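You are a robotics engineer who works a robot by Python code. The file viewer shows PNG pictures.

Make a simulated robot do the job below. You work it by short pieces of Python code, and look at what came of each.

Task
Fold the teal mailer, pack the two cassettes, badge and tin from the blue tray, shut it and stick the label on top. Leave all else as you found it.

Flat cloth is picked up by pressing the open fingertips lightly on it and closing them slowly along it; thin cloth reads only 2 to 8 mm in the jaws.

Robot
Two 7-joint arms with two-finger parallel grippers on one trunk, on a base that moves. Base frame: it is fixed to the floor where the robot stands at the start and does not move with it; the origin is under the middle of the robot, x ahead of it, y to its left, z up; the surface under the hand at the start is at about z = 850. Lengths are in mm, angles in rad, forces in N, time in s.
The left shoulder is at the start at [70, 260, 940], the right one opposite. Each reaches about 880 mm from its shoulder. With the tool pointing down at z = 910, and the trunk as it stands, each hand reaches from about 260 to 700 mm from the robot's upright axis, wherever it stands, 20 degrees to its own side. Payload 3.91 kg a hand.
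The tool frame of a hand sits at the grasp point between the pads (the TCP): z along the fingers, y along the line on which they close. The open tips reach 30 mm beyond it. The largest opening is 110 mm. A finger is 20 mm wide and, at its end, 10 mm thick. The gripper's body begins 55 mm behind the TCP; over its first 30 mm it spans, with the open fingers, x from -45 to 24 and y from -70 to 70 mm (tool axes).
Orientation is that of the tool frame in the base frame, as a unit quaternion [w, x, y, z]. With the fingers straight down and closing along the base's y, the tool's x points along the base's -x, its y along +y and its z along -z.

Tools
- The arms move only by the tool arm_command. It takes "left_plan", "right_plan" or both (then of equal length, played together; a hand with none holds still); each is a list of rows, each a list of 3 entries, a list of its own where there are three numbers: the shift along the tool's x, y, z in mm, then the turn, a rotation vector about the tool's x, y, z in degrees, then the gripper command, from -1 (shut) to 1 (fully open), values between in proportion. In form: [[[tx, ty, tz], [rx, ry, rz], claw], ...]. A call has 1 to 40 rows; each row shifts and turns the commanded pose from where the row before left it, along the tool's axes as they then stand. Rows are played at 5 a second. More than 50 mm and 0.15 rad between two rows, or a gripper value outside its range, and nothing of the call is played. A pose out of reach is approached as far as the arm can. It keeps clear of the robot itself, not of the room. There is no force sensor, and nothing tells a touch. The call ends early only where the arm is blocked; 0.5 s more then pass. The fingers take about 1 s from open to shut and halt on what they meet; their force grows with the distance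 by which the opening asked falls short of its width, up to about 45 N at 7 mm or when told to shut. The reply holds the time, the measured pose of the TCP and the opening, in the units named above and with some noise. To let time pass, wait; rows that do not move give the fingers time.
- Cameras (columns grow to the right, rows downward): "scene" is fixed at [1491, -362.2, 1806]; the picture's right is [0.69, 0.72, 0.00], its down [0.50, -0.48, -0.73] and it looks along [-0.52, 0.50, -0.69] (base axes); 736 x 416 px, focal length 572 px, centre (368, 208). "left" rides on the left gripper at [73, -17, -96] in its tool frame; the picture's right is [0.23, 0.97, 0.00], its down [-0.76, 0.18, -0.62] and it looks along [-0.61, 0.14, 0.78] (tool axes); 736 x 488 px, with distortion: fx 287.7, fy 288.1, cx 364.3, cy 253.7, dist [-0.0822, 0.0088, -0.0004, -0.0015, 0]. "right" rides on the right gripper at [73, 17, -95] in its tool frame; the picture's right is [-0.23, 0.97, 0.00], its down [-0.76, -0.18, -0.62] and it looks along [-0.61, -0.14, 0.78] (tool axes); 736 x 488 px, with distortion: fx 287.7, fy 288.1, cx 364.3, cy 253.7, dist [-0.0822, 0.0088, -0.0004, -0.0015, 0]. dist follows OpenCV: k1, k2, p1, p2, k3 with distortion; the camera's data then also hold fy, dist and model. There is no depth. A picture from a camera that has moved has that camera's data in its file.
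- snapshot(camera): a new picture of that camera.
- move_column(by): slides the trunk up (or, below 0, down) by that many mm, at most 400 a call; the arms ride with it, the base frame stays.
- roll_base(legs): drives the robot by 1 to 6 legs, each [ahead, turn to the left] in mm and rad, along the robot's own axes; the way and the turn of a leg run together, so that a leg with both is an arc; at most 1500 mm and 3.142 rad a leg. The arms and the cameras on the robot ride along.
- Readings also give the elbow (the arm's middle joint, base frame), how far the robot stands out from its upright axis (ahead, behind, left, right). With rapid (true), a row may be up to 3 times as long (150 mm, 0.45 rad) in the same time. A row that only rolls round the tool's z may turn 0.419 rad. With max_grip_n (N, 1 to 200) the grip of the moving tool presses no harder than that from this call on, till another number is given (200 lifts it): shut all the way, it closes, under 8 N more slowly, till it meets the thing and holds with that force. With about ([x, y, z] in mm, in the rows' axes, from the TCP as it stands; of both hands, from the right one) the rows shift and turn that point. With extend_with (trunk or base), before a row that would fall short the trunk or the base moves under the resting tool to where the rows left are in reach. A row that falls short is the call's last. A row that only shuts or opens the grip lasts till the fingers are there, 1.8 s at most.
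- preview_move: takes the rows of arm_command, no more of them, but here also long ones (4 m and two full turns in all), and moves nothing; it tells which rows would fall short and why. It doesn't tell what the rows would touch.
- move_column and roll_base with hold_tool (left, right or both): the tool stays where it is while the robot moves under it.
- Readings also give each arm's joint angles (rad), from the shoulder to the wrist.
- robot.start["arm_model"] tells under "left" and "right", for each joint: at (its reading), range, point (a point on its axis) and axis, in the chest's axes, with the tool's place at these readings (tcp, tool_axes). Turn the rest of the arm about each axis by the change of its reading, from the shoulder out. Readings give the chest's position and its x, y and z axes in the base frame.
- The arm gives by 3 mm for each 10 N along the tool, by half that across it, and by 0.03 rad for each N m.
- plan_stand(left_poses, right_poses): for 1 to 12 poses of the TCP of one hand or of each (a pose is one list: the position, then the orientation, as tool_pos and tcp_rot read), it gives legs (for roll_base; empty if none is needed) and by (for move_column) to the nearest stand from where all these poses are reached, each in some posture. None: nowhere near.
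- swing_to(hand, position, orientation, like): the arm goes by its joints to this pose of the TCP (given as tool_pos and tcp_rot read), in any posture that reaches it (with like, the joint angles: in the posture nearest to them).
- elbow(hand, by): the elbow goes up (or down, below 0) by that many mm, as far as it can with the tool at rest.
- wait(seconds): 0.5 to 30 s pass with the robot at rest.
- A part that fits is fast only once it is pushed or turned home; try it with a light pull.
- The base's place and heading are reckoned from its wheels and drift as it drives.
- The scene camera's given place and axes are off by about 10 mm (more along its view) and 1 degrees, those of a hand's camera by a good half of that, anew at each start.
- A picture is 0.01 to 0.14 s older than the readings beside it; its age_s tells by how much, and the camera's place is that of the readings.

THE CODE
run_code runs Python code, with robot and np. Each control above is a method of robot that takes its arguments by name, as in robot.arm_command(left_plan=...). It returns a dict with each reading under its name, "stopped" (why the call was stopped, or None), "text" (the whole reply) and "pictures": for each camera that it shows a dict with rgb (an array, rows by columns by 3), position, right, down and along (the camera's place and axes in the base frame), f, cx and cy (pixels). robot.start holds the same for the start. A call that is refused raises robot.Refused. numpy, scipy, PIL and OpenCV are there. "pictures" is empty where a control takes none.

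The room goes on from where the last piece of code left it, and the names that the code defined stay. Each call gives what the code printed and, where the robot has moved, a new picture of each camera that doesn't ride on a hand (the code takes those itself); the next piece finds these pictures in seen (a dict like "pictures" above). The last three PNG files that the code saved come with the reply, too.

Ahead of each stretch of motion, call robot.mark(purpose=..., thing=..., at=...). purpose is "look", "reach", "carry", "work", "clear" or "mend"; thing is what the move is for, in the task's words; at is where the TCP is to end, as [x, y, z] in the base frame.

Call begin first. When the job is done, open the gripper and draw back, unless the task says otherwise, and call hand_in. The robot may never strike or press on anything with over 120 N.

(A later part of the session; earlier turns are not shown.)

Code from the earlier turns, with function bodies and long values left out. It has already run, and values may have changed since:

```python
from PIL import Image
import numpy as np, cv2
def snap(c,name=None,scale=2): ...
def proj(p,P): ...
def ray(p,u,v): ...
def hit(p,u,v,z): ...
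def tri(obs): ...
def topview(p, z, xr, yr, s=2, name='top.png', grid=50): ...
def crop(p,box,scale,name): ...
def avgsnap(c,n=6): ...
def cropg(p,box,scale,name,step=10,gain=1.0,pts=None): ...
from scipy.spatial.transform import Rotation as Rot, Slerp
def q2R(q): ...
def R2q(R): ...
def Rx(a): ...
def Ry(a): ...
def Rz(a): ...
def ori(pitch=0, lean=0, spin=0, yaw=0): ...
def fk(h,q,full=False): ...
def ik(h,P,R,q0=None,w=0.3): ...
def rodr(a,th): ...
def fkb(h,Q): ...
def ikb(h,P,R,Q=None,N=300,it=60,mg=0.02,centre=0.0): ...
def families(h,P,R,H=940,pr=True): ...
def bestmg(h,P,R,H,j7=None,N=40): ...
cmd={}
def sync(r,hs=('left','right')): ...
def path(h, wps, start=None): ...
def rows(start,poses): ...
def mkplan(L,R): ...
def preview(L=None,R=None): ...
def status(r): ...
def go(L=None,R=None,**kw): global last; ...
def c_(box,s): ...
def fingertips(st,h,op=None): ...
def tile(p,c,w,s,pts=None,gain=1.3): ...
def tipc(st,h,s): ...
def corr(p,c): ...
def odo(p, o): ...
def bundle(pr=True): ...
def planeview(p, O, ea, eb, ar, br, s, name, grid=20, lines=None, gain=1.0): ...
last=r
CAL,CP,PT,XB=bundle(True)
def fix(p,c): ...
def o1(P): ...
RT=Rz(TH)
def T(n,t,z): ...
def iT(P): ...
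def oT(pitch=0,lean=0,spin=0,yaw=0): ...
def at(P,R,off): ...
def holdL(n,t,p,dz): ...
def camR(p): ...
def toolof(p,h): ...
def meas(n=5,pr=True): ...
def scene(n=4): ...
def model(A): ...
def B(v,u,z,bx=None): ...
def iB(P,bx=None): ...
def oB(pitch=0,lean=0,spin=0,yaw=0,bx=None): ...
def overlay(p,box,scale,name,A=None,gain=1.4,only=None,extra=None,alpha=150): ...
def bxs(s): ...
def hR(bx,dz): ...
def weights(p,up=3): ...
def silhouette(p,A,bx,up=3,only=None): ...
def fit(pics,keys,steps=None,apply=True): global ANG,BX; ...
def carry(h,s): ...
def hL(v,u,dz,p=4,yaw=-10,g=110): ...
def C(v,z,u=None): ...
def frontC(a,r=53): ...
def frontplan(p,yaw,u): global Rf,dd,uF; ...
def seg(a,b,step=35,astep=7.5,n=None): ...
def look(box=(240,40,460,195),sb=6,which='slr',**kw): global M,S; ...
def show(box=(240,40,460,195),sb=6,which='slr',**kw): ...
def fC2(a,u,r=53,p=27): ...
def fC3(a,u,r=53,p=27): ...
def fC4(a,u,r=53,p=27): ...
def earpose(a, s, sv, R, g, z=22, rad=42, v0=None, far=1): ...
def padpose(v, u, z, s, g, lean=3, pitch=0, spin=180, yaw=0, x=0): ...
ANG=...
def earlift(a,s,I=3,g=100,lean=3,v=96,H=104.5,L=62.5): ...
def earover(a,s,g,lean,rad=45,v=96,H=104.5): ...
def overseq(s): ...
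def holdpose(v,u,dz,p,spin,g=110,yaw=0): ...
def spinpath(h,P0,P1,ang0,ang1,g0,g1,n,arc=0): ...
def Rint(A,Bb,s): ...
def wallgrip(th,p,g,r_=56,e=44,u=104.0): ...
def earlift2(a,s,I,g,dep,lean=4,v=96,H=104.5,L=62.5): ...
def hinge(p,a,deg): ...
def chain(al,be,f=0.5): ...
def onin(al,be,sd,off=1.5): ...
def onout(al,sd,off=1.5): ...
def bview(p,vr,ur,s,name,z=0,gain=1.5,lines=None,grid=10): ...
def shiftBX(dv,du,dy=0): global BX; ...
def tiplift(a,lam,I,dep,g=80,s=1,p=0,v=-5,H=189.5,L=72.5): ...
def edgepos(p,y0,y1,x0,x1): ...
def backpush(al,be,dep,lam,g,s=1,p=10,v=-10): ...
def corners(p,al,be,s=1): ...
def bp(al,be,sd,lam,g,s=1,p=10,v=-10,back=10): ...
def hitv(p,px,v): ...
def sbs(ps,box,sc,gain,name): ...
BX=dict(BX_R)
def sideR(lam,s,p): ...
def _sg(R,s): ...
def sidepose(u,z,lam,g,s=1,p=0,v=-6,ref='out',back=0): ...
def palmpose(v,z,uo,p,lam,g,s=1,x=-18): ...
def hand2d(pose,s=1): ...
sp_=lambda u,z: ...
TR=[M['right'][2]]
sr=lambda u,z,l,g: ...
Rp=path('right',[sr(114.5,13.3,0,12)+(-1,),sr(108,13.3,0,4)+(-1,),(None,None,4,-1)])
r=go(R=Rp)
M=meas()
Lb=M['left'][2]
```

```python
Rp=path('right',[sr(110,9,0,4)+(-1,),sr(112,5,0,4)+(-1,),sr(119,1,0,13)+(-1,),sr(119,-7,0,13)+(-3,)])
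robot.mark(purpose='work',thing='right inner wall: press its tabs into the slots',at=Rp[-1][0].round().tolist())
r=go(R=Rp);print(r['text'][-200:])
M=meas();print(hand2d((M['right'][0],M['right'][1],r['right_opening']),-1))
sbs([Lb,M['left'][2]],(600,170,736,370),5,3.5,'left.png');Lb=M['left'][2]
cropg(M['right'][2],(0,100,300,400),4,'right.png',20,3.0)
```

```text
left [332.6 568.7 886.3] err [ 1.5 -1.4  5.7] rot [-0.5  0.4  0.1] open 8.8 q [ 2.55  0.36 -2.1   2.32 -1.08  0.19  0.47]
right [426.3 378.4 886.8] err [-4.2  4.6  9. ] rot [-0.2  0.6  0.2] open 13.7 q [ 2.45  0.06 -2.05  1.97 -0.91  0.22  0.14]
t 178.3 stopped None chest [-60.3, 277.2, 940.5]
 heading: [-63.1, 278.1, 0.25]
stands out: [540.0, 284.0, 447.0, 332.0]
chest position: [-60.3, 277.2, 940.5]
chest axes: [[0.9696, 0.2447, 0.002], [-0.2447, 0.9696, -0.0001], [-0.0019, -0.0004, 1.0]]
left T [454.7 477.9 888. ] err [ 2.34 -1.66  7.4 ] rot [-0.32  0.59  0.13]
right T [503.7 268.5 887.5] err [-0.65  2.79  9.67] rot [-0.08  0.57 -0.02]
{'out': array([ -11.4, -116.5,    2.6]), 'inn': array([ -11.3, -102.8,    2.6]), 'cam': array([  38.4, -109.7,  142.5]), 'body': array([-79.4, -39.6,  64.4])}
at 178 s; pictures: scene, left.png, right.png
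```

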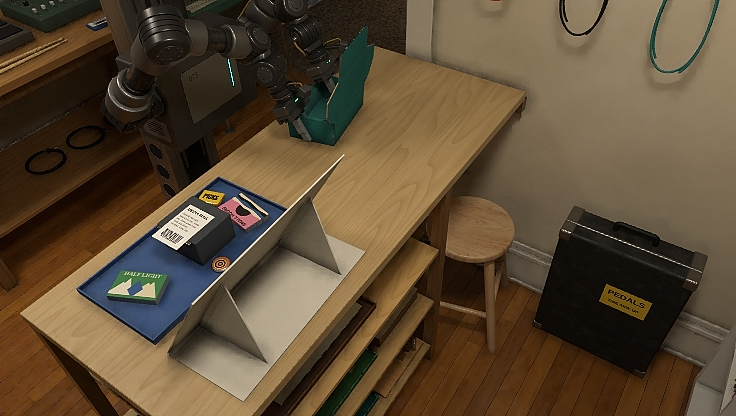

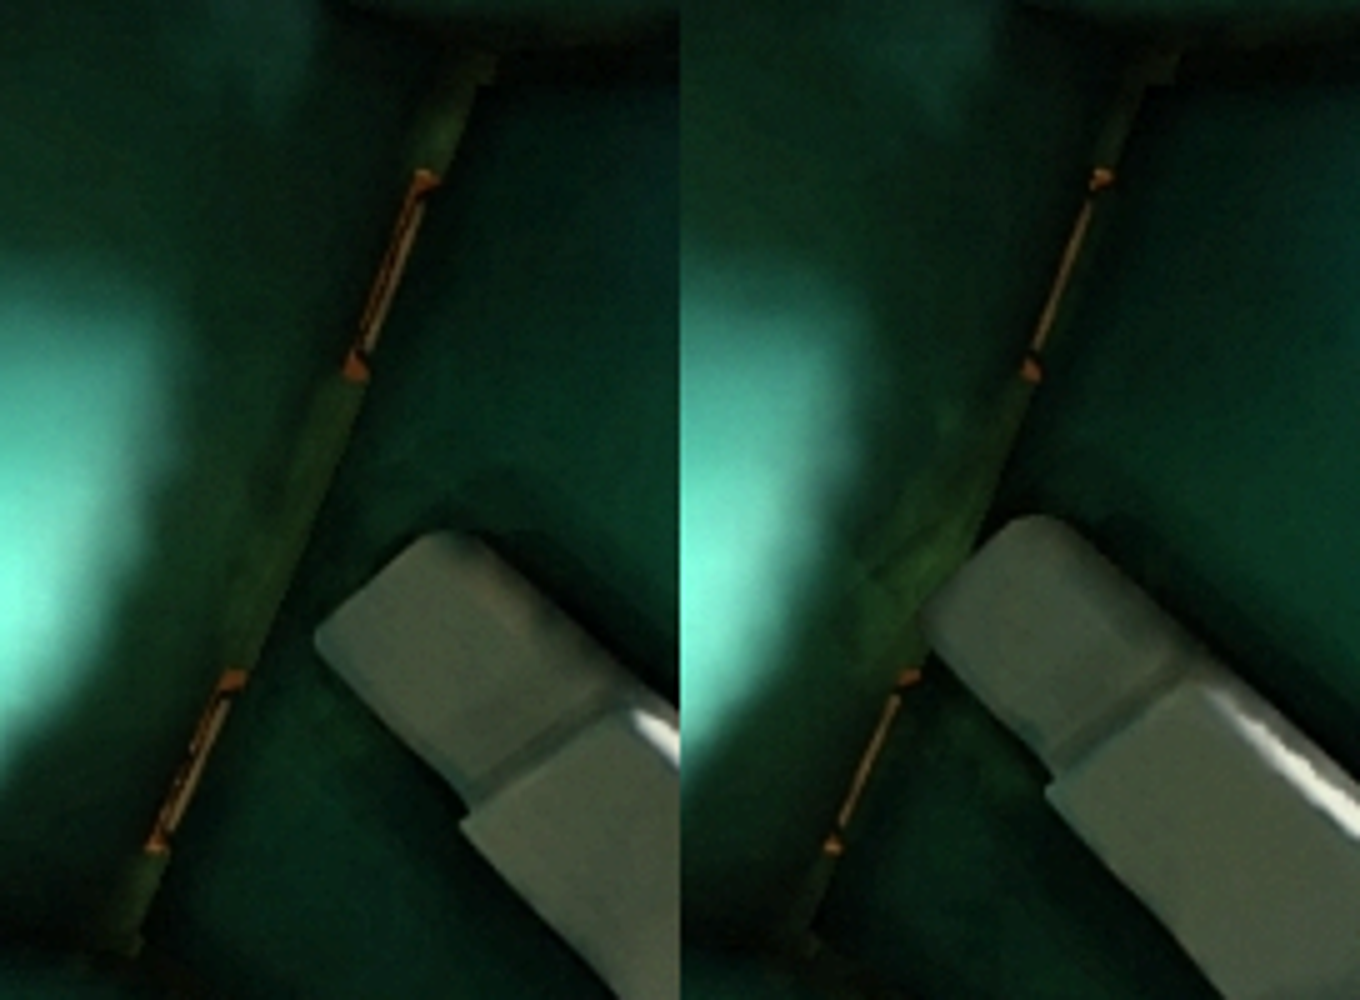

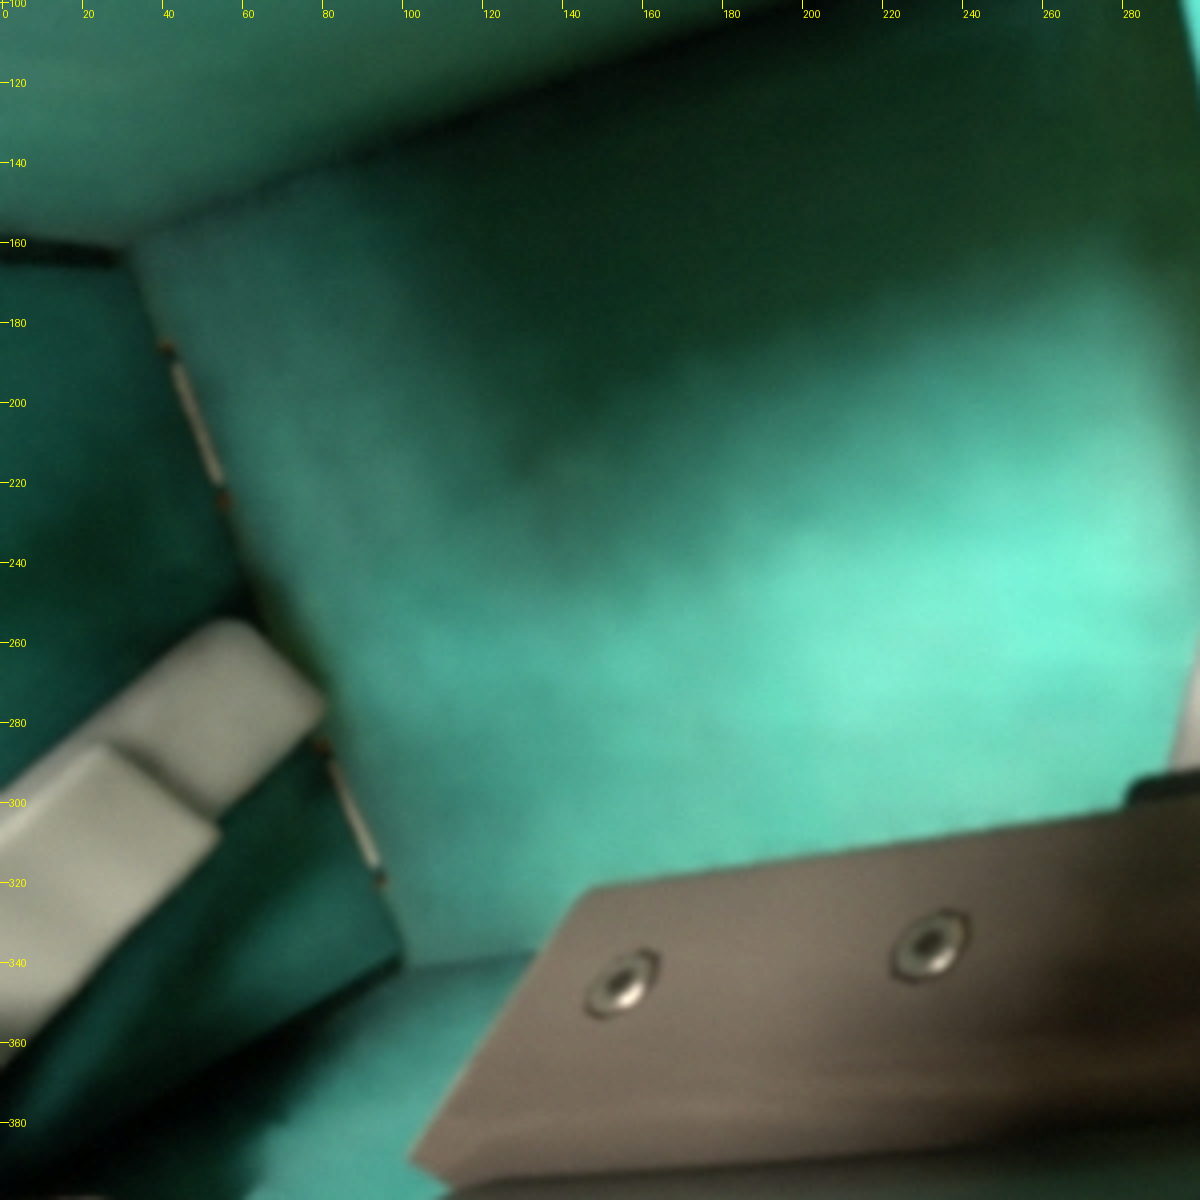

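```python
Rb=M['right'][2]
Rp=path('right',[sr(117,3,0,19)+(-1,),sr(119,12,0,25)+(-2,)])
P,R,_=cmd['left'];Pl=np.array(last['left_tool_pos'])
Lp=path('left',[(Pl+[0,0,-1],R,19,-1),(Pl+[0,0,9],R,25,-2)])
robot.mark(purpose='clear',thing='both side walls: let go',at=Rp[-1][0].round().tolist())
r=go(L=Lp,R=Rp,max_grip_n=200);print(r['text'][-150:])
S=scene();M=meas()
cropg(M['left'][2],(560,140,736,400),5,'left.png',20,3.5)
cropg(M['right'][2],(0,130,180,400),5,'right.png',20,3.0)
ANG.update(inR=180,outR=90)
show(box=(270,20,390,160),sb=7,gain=1.8,which='s')
```

```text
left [334.1 568.  895.6] err [ 1.5 -0.7  0.3] rot [0.2 0.2 0.1] open 24.6 q [ 2.57  0.36 -2.09  2.31 -1.09  0.21  0.46]
right [427.4 377.9 896.4] err [-0.5 -1.3 -0.4] rot [0.2 0.1 0.1] open 24.2 q [ 2.47  0.06 -2.03  1.96 -0.92  0.23  0.14]
t 180.1 stopped None chest [-58.5, 276.7, 940.7]
s out: [538.0, 284.0, 447.0, 333.0]
chest position: [-58.5, 276.7, 940.7]
chest axes: [[0.9696, 0.2446, 0.0], [-0.2446, 0.9696, 0.0], [0.0, 0.0, 1.0]]
left T [456.1 478.5 896.3] err [2.59 0.63 0.97] rot [0.21 0.23 0.31]
right T [502.  271.8 896. ] err [-1.03  0.22 -0.84] rot [ 0.25 -0.02  0.05]
at 180 s; pictures: scene, left.png, right.png, c1.png
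```

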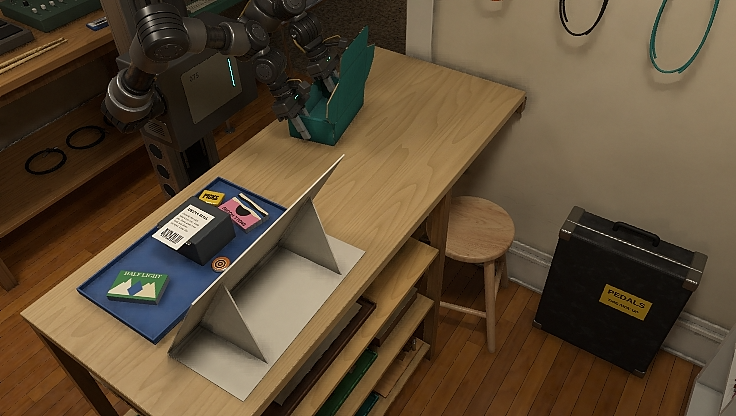

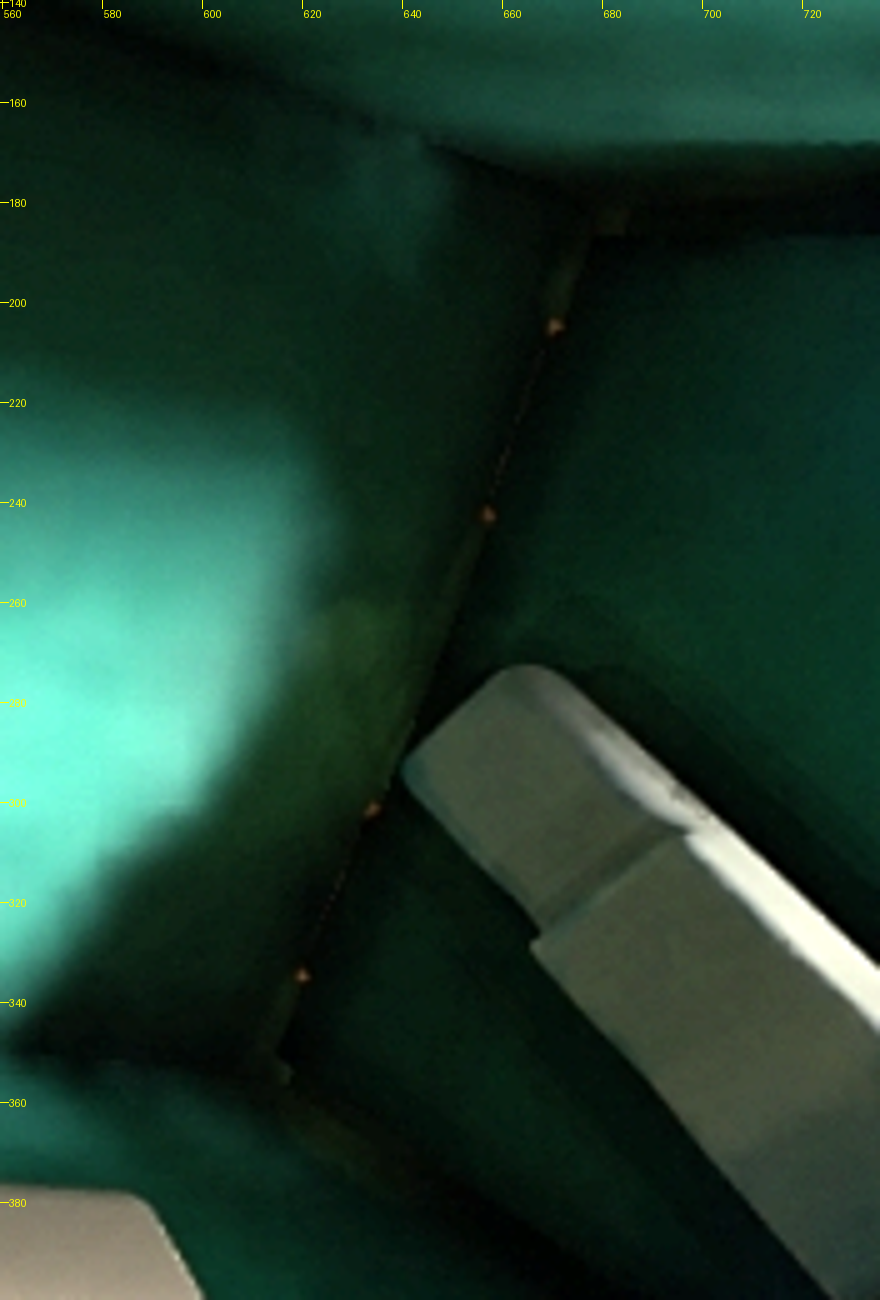

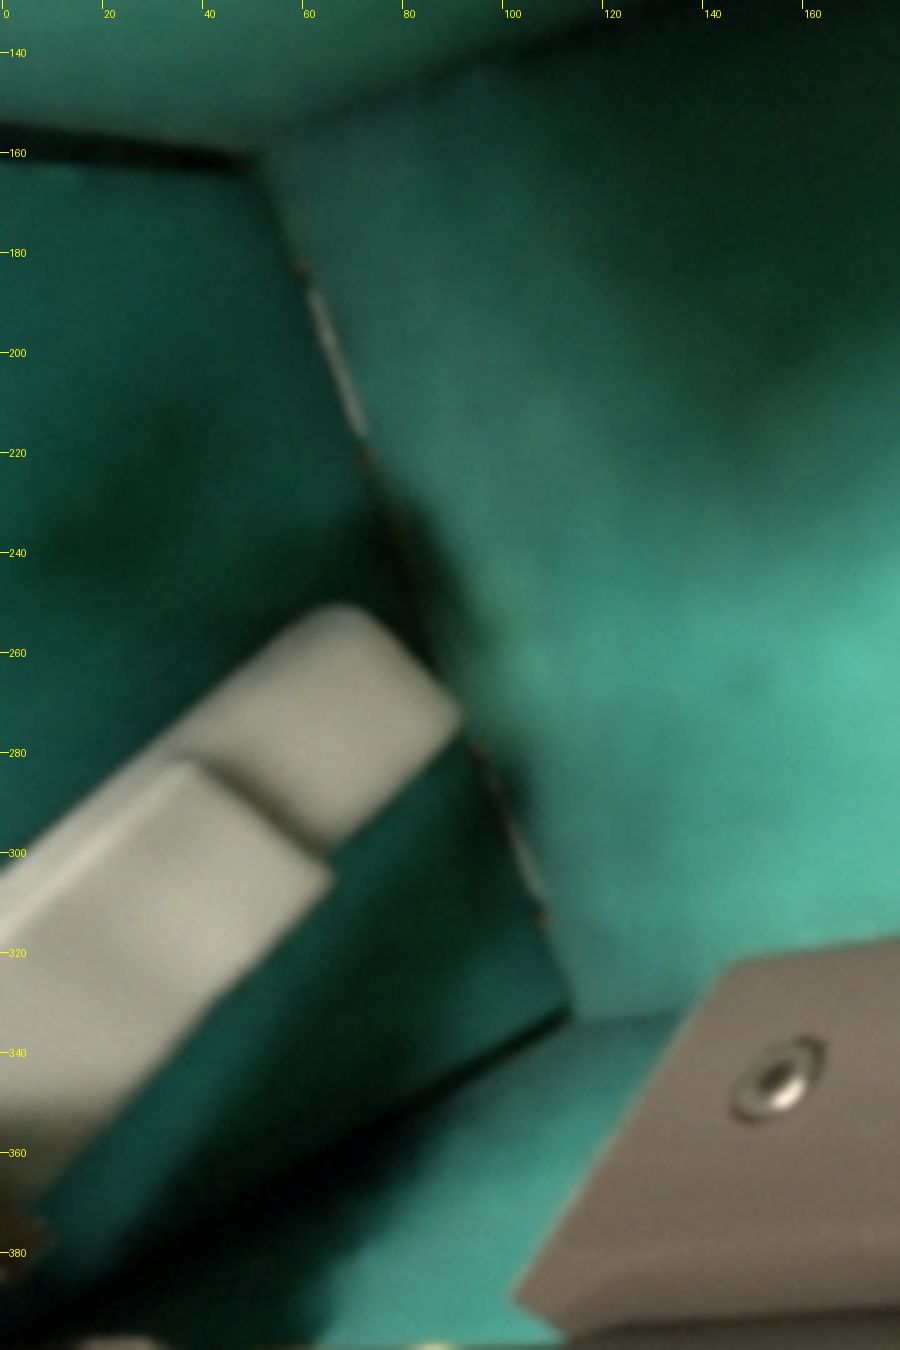

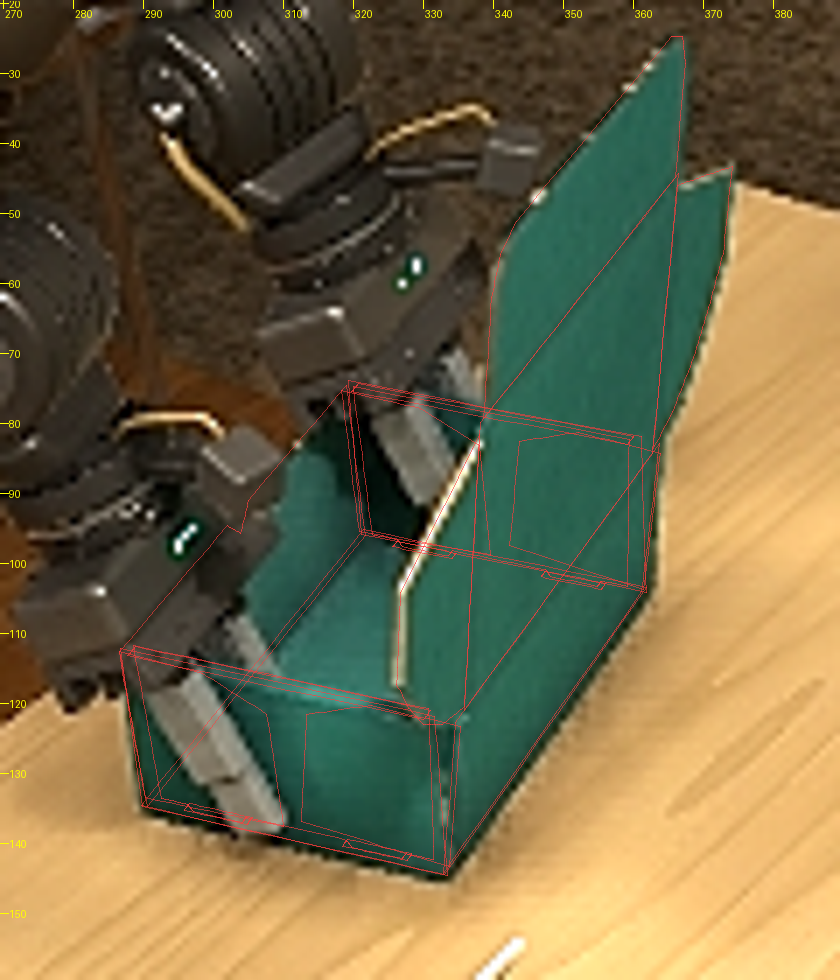

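```python
def tabview(p,s,name=None,u=99.5,gain=4):
    O=B(0,s*u,0);ea=np.array([0,0,1.]);eb=(B(1,s*u,0)-O)
    return planeview(p,O,ea,eb,(-10,14),(-70,70),10,'tmp.png',10,None,gain)
pr2=fix(avgsnap('right',12),'right');pl2=fix(avgsnap('left',12),'left')
ims=[tabview(Rb,1,gain=3),tabview(pr2,1,gain=3),tabview(Lb,-1,gain=6),tabview(pl2,-1,gain=6)]
A=np.vstack([np.array(i) for i in ims]);Image.fromarray(A).save('c1.png')
import os;os.remove('tmp.png')
```

```text
at 180 s; pictures: c1.png
```

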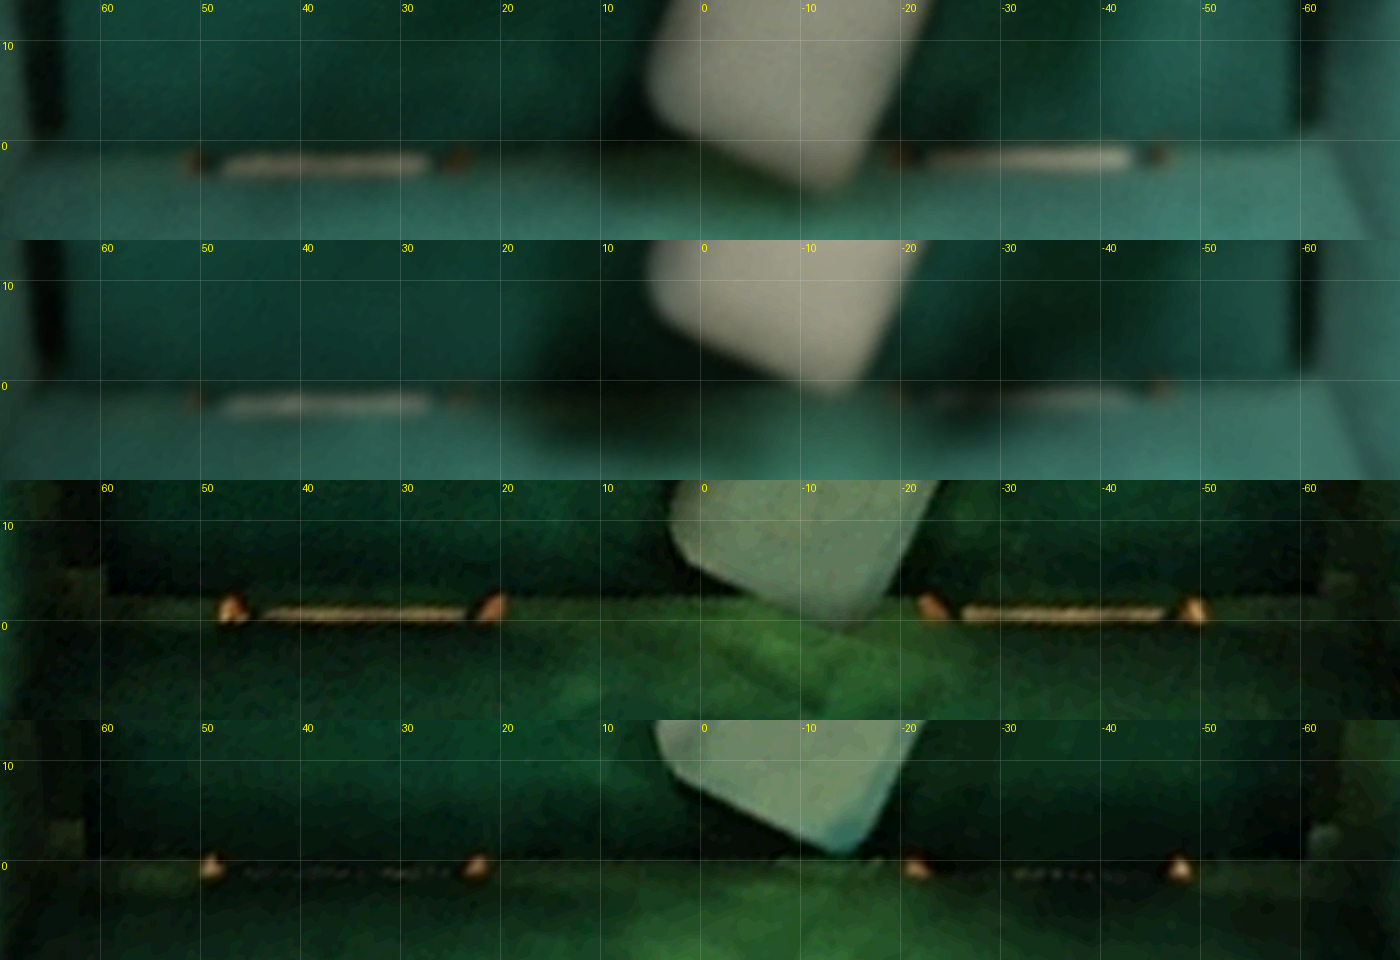

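```python
P,R,_=cmd['left']
robot.mark(purpose='work',thing='left inner wall: press it home',at=(P-[0,0,19]).round().tolist())
r=go(L=path('left',[(P-[0,0,10],R,25,-1),(P-[0,0,20],R,25,-2)]))
pr3=fix(avgsnap('right',12),'right')
r=go(L=path('left',[(P,R,25,-3)]))
pr4=fix(avgsnap('right',12),'right')
def tabview(p,s,u=99.5,gain=4):
    O=B(0,s*u,0);ea=np.array([0,0,1.]);eb=(B(1,s*u,0)-O)
    return np.array(planeview(p,O,ea,eb,(-10,10),(-70,70),10,'c1.png',10,None,gain))
Image.fromarray(np.vstack([tabview(q,1,gain=3) for q in (Rb,pr2,pr3,pr4)])).save('c1.png')
```

```text
left [331.4 566.4 886.1] err [-1.2 -2.3 10.8] rot [-0.6  1.   0.1] open 24.6 q [ 2.54  0.37 -2.09  2.33 -1.09  0.2   0.47]
right [427.  378.7 896.2] err [-0.9 -0.5 -0.6] rot [ 0.2 -0.   0. ] open 24.2 q [ 2.46  0.06 -2.03  1.96 -0.92  0.23  0.14]
t 180.9 stopped None chest [-60.3, 276.6, 941.9]
left [332.4 567.5 897. ] err [-0.2 -1.2  1.7] rot [-0.  -0.1  0.2] open 24.6 q [ 2.57  0.37 -2.08  2.32 -1.1   0.21  0.47]
right [426.5 379.5 896. ] err [-1.4  0.3 -0.8] rot [0.2 0.1 0. ] open 24.2 q [ 2.47  0.06 -2.03  1.96 -0.92  0.23  0.14]
t 181.9 stopped None chest [-58.8, 276.8, 940.2]
at 182 s; pictures: scene, c1.png
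```

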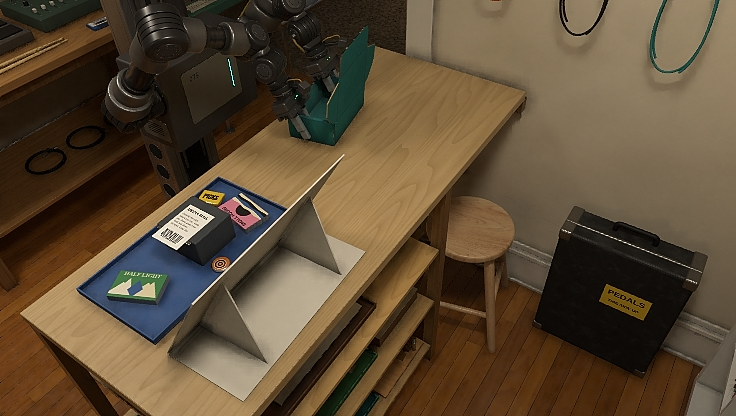

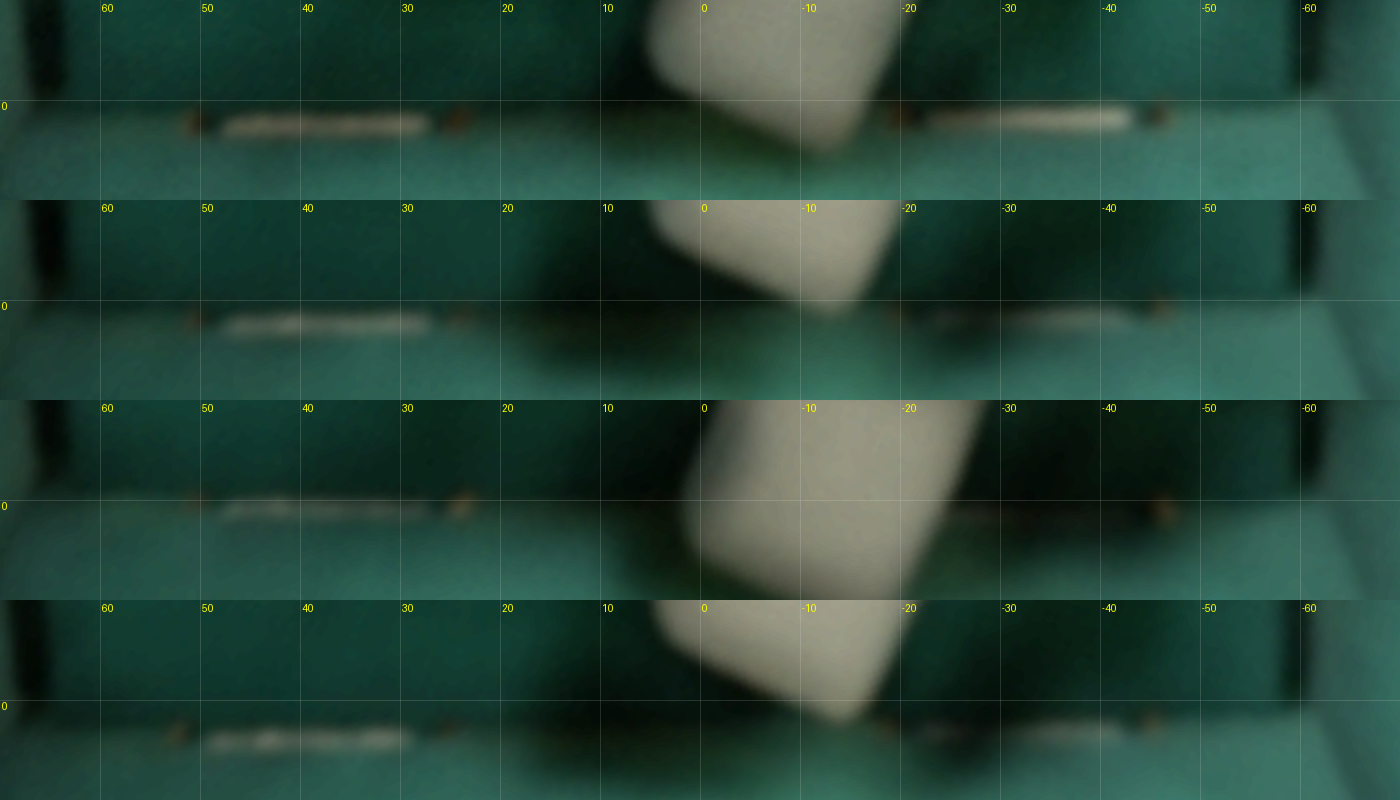

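```python
S=scene(10)
print({k_:np.round([iT(x) for x in np.atleast_2d(v)],1).tolist() for k_,v in PT.items()})
cropg(S,(170,175,290,285),11,'c1.png',10,1.4)
planeview(S,T(0,0,871),T(1,0,0),T(0,1,0),(400,700),(-440,40),3,'left.png',20,None,1.4)
cropg(TR[0],(600,160,736,310),7,'right.png',10,1.1)
```

```text
{'P1': [[722.8, 225.5, 853.7]], 'P2': [[659.5, 321.3, 854.0]], 'P3': [[646.0, 346.4, 854.3]], 'P4': [[714.6, 381.1, 854.3]], 'P5': [[747.0, 386.4, 854.3]], 'P6': [[816.6, 386.8, 854.4]], 'P7': [[748.5, 589.5, 854.4]], 'P8': [[817.1, 590.3, 854.6]], 'P9': [[722.8, 750.5, 854.2]], 'P10': [[659.5, 654.9, 854.2]], 'P11': [[842.5, 226.8, 854.4]], 'trayFL': [[421.1, 11.8, 865.2]], 'trayFR': [[426.6, -416.5, 864.2]], 'trayBR': [[665.6, -412.2, 864.9]], 'trayBL': [[661.4, 14.0, 866.2]], 'pinkFL': [[519.8, -8.1, 871.9]], 'pinkBL': [[627.3, -27.7, 871.6]], 'pinkBR': [[614.3, -95.8, 871.4]], 'pinkFR': [[506.8, -75.7, 870.5]], 'labFL': [[501.6, -142.1, 930.7]], 'labBL': [[580.5, -141.4, 930.5]], 'labBR': [[581.7, -256.2, 930.0]], 'labFR': [[503.9, -256.1, 929.1]], 'gTL': [[468.8, -332.8, 870.7]], 'gBL': [[499.2, -394.9, 869.0]], 'gBR': [[598.5, -348.1, 870.7]], 'signTR': [[852.7, -410.9, 1116.2]]}
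at 182 s; pictures: c1.png, left.png, right.png
```

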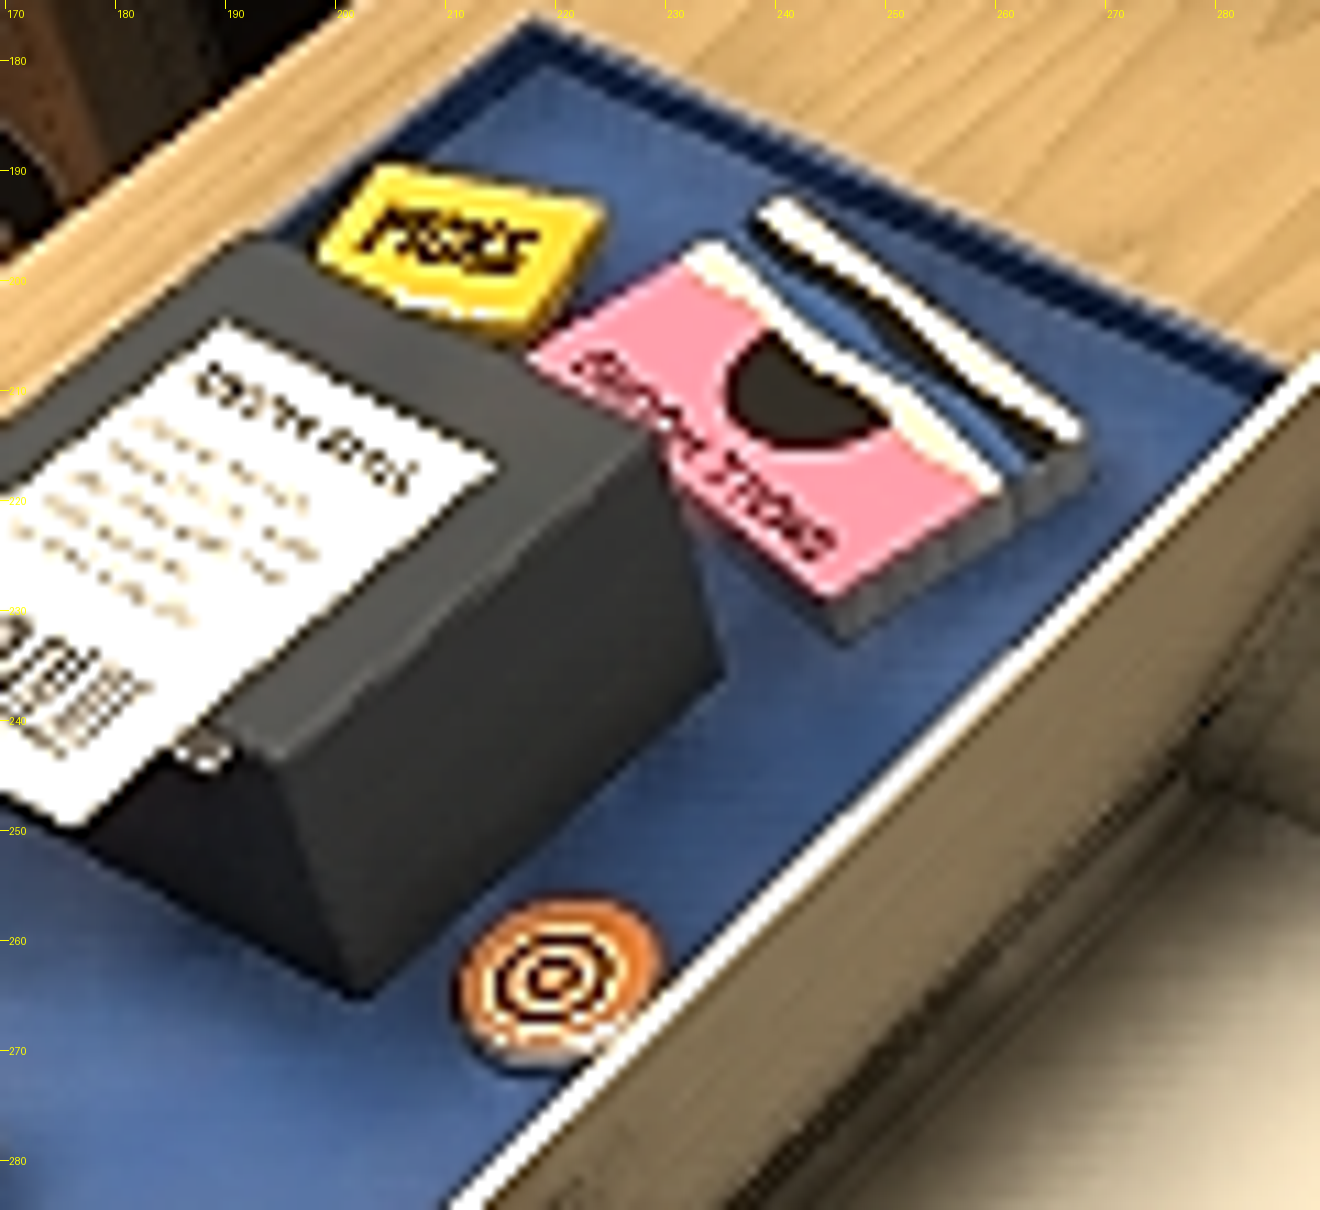

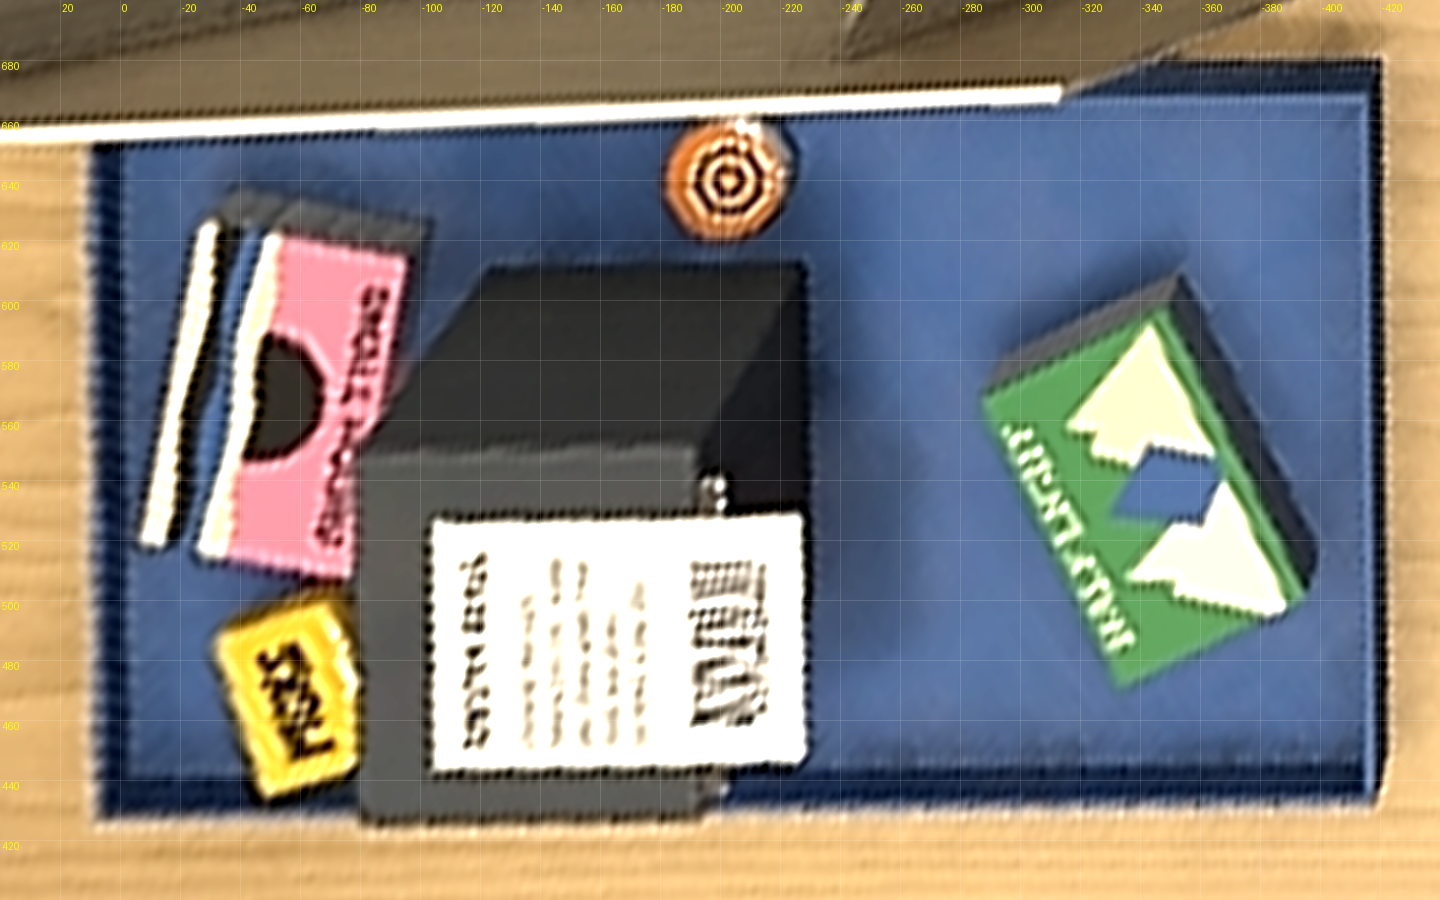

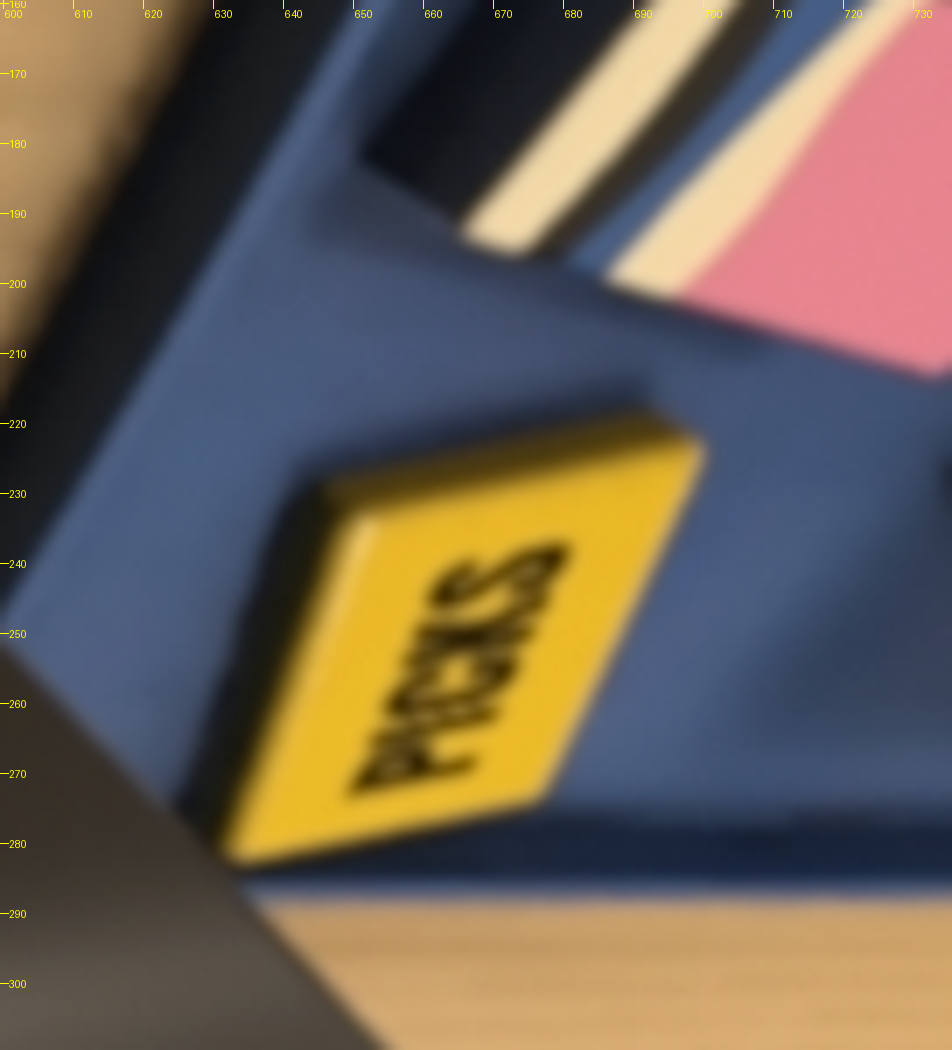

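```python
for a,b in [((203.5,189.3),(631.5,283)),((224.5,193),(649.5,233.5)),((216.8,203.8),(700,222.5)),((198,197.5),(677.5,274)),((217.5,207),(733,213))]:
    X=tri([(S,*a),(TR[0],*b)]);X=X[0] if isinstance(X,tuple) else X;print(iT(X).round(1))
for nm,px,z in [('dFL',(192,195.5),928),('dBL',(229,213.5),928),('dBR',(195,243.5),928),('dBLb',(235.3,235.5),854),('dBRb',(202,265.5),854),('badge',(219.7,263.2),861),('bL',(229.8,262),860),('bR',(210.3,265),860),('bF',(221,255.7),860)]:
    print(nm,iT(hit(S,*px,z)).round(1))
```

```text
[425.2 -44.  864.9]
[480.  -25.8 864.9]
[491.9 -64.6 864.8]
[441.5 -76.6 870.1]
[506.7 -76.1 871.7]
dFL [ 483.  -117.2  928. ]
dBL [ 597.4 -114.6  928. ]
dBR [ 600.4 -220.6  928. ]
dBLb [ 596.2 -112.3  854. ]
dBRb [ 597.5 -219.9  854. ]
badge [ 631.3 -197.3  861. ]
bL [ 646.9 -182.1  860. ]
bR [ 616.8 -211.8  860. ]
bF [ 617.3 -179.2  860. ]
at 182 s; pictures: none, as the robot has not moved
```

```python
def Rax(ax,deg): return Rot.from_rotvec(np.radians(deg)*np.array(ax,float)).as_matrix()
def RB(): return RT@Rz(BX['yaw'])
def lidframe(th,back=82.2):
    # origin on the lid's hinge; e_d up along the lid (th: tilt toward the robot from upright), e_f its inner normal
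    b=np.radians(back);O=np.array([66.7+75.3*np.cos(b),0,-1.5+75.3*np.sin(b)]);t=np.radians(th)
    return O,np.array([-np.sin(t),0,np.cos(t)]),np.array([-np.cos(t),0,-np.sin(t)])
def dustpose(s,th,phi,chi,g,w=50,d=88,back=82.2):
    O,ed,ef=lidframe(th,back);f=np.radians(phi);c=np.radians(chi);eu=np.array([0,s,0.])
    ew=np.cos(f)*eu+np.sin(f)*ef;z=-(np.cos(c)*ed+np.sin(c)*ew);x=-np.cos(c)*ew+np.sin(c)*ed
    R=RB()@np.array([x,np.cross(z,x),z]).T
    return (at(B(*(O+97*eu+d*ed+w*ew)),R,[0,0,30]),R,g)
def tipT(n,t,z,R): return at(T(n,t,z),R,[0,0,30])
G={'pink':(tipT(563,-51,856,oT(0,0,180,-10.5)),oT(0,0,180,-10.5)),
   'green':(tipT(533.6,-340.5,856,oT(0,0,180,25.4)),oT(0,0,180,25.4)),
   'tin':(tipT(458.5,-54.3,855,oT(0,0,180,18.4)),oT(0,0,180,18.4)),
   'badge':(tipT(631,-197,855,oT(3,0,180,0)),oT(3,0,180,0)),
   'place':(B(0,0,33),oB(0,0,90)),'over':(B(0,0,135),oB(0,0,90)),
   'dust0':dustpose(-1,-6,0,20,10)[:2],'dust0up':dustpose(-1,-6,0,20,10,w=62,d=122)[:2],'dust1':dustpose(-1,-6,100,20,10)[:2],'dust2':dustpose(-1,48,95,-5,10)[:2]}
for nm,(P,R) in G.items(): print(nm,[round(float(bestmg('right',P,R,H)[0]),2) for H in (0,100,150,200,250,300)])
for nm,q in dict(d0=dustpose(1,-6,0,20,10),d0up=dustpose(1,-6,0,20,10,w=62,d=122),d1=dustpose(1,-6,100,20,10),d2=dustpose(1,48,95,-5,10)).items(): print('L',nm,[round(float(bestmg('left',q[0],q[1],H)[0]),2) for H in (0,100,150,200,250,300)])
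```

```text
pink [-1.0, -1.0, -1.0, -1.0, -1.0, -1.0]
green [-1.0, -1.0, -1.0, -1.0, -1.0, -1.0]
tin [-1.0, -1.0, -1.0, -1.0, -1.0, -1.0]
badge [-1.0, -1.0, -1.0, -1.0, -1.0, -1.0]
place [-1.0, -1.0, -1.0, -1.0, -1.0, -1.0]
over [-1.0, -1.0, -1.0, -1.0, -1.0, -1.0]
dust0 [-1.0, -1.0, -1.0, -1.0, -1.0, -1.0]
dust0up [-1.0, -1.0, -1.0, -1.0, -1.0, -1.0]
dust1 [-1.0, -1.0, -1.0, -1.0, -1.0, -1.0]
dust2 [-1.0, -1.0, -1.0, -1.0, -1.0, -1.0]
L d0 [-1.0, -1.0, -1.0, -1.0, -1.0, -1.0]
L d0up [-1.0, -1.0, -1.0, -1.0, -1.0, -1.0]
L d1 [-1.0, -1.0, -1.0, -1.0, -1.0, -1.0]
L d2 [-1.0, -1.0, -1.0, -1.0, -1.0, -1.0]
at 182 s; pictures: none, as the robot has not moved
```

```python
S=scene()
cropg(S,(0,0,736,416),2,'c1.png',50,1.2)
```

```text
at 182 s; pictures: c1.png
```

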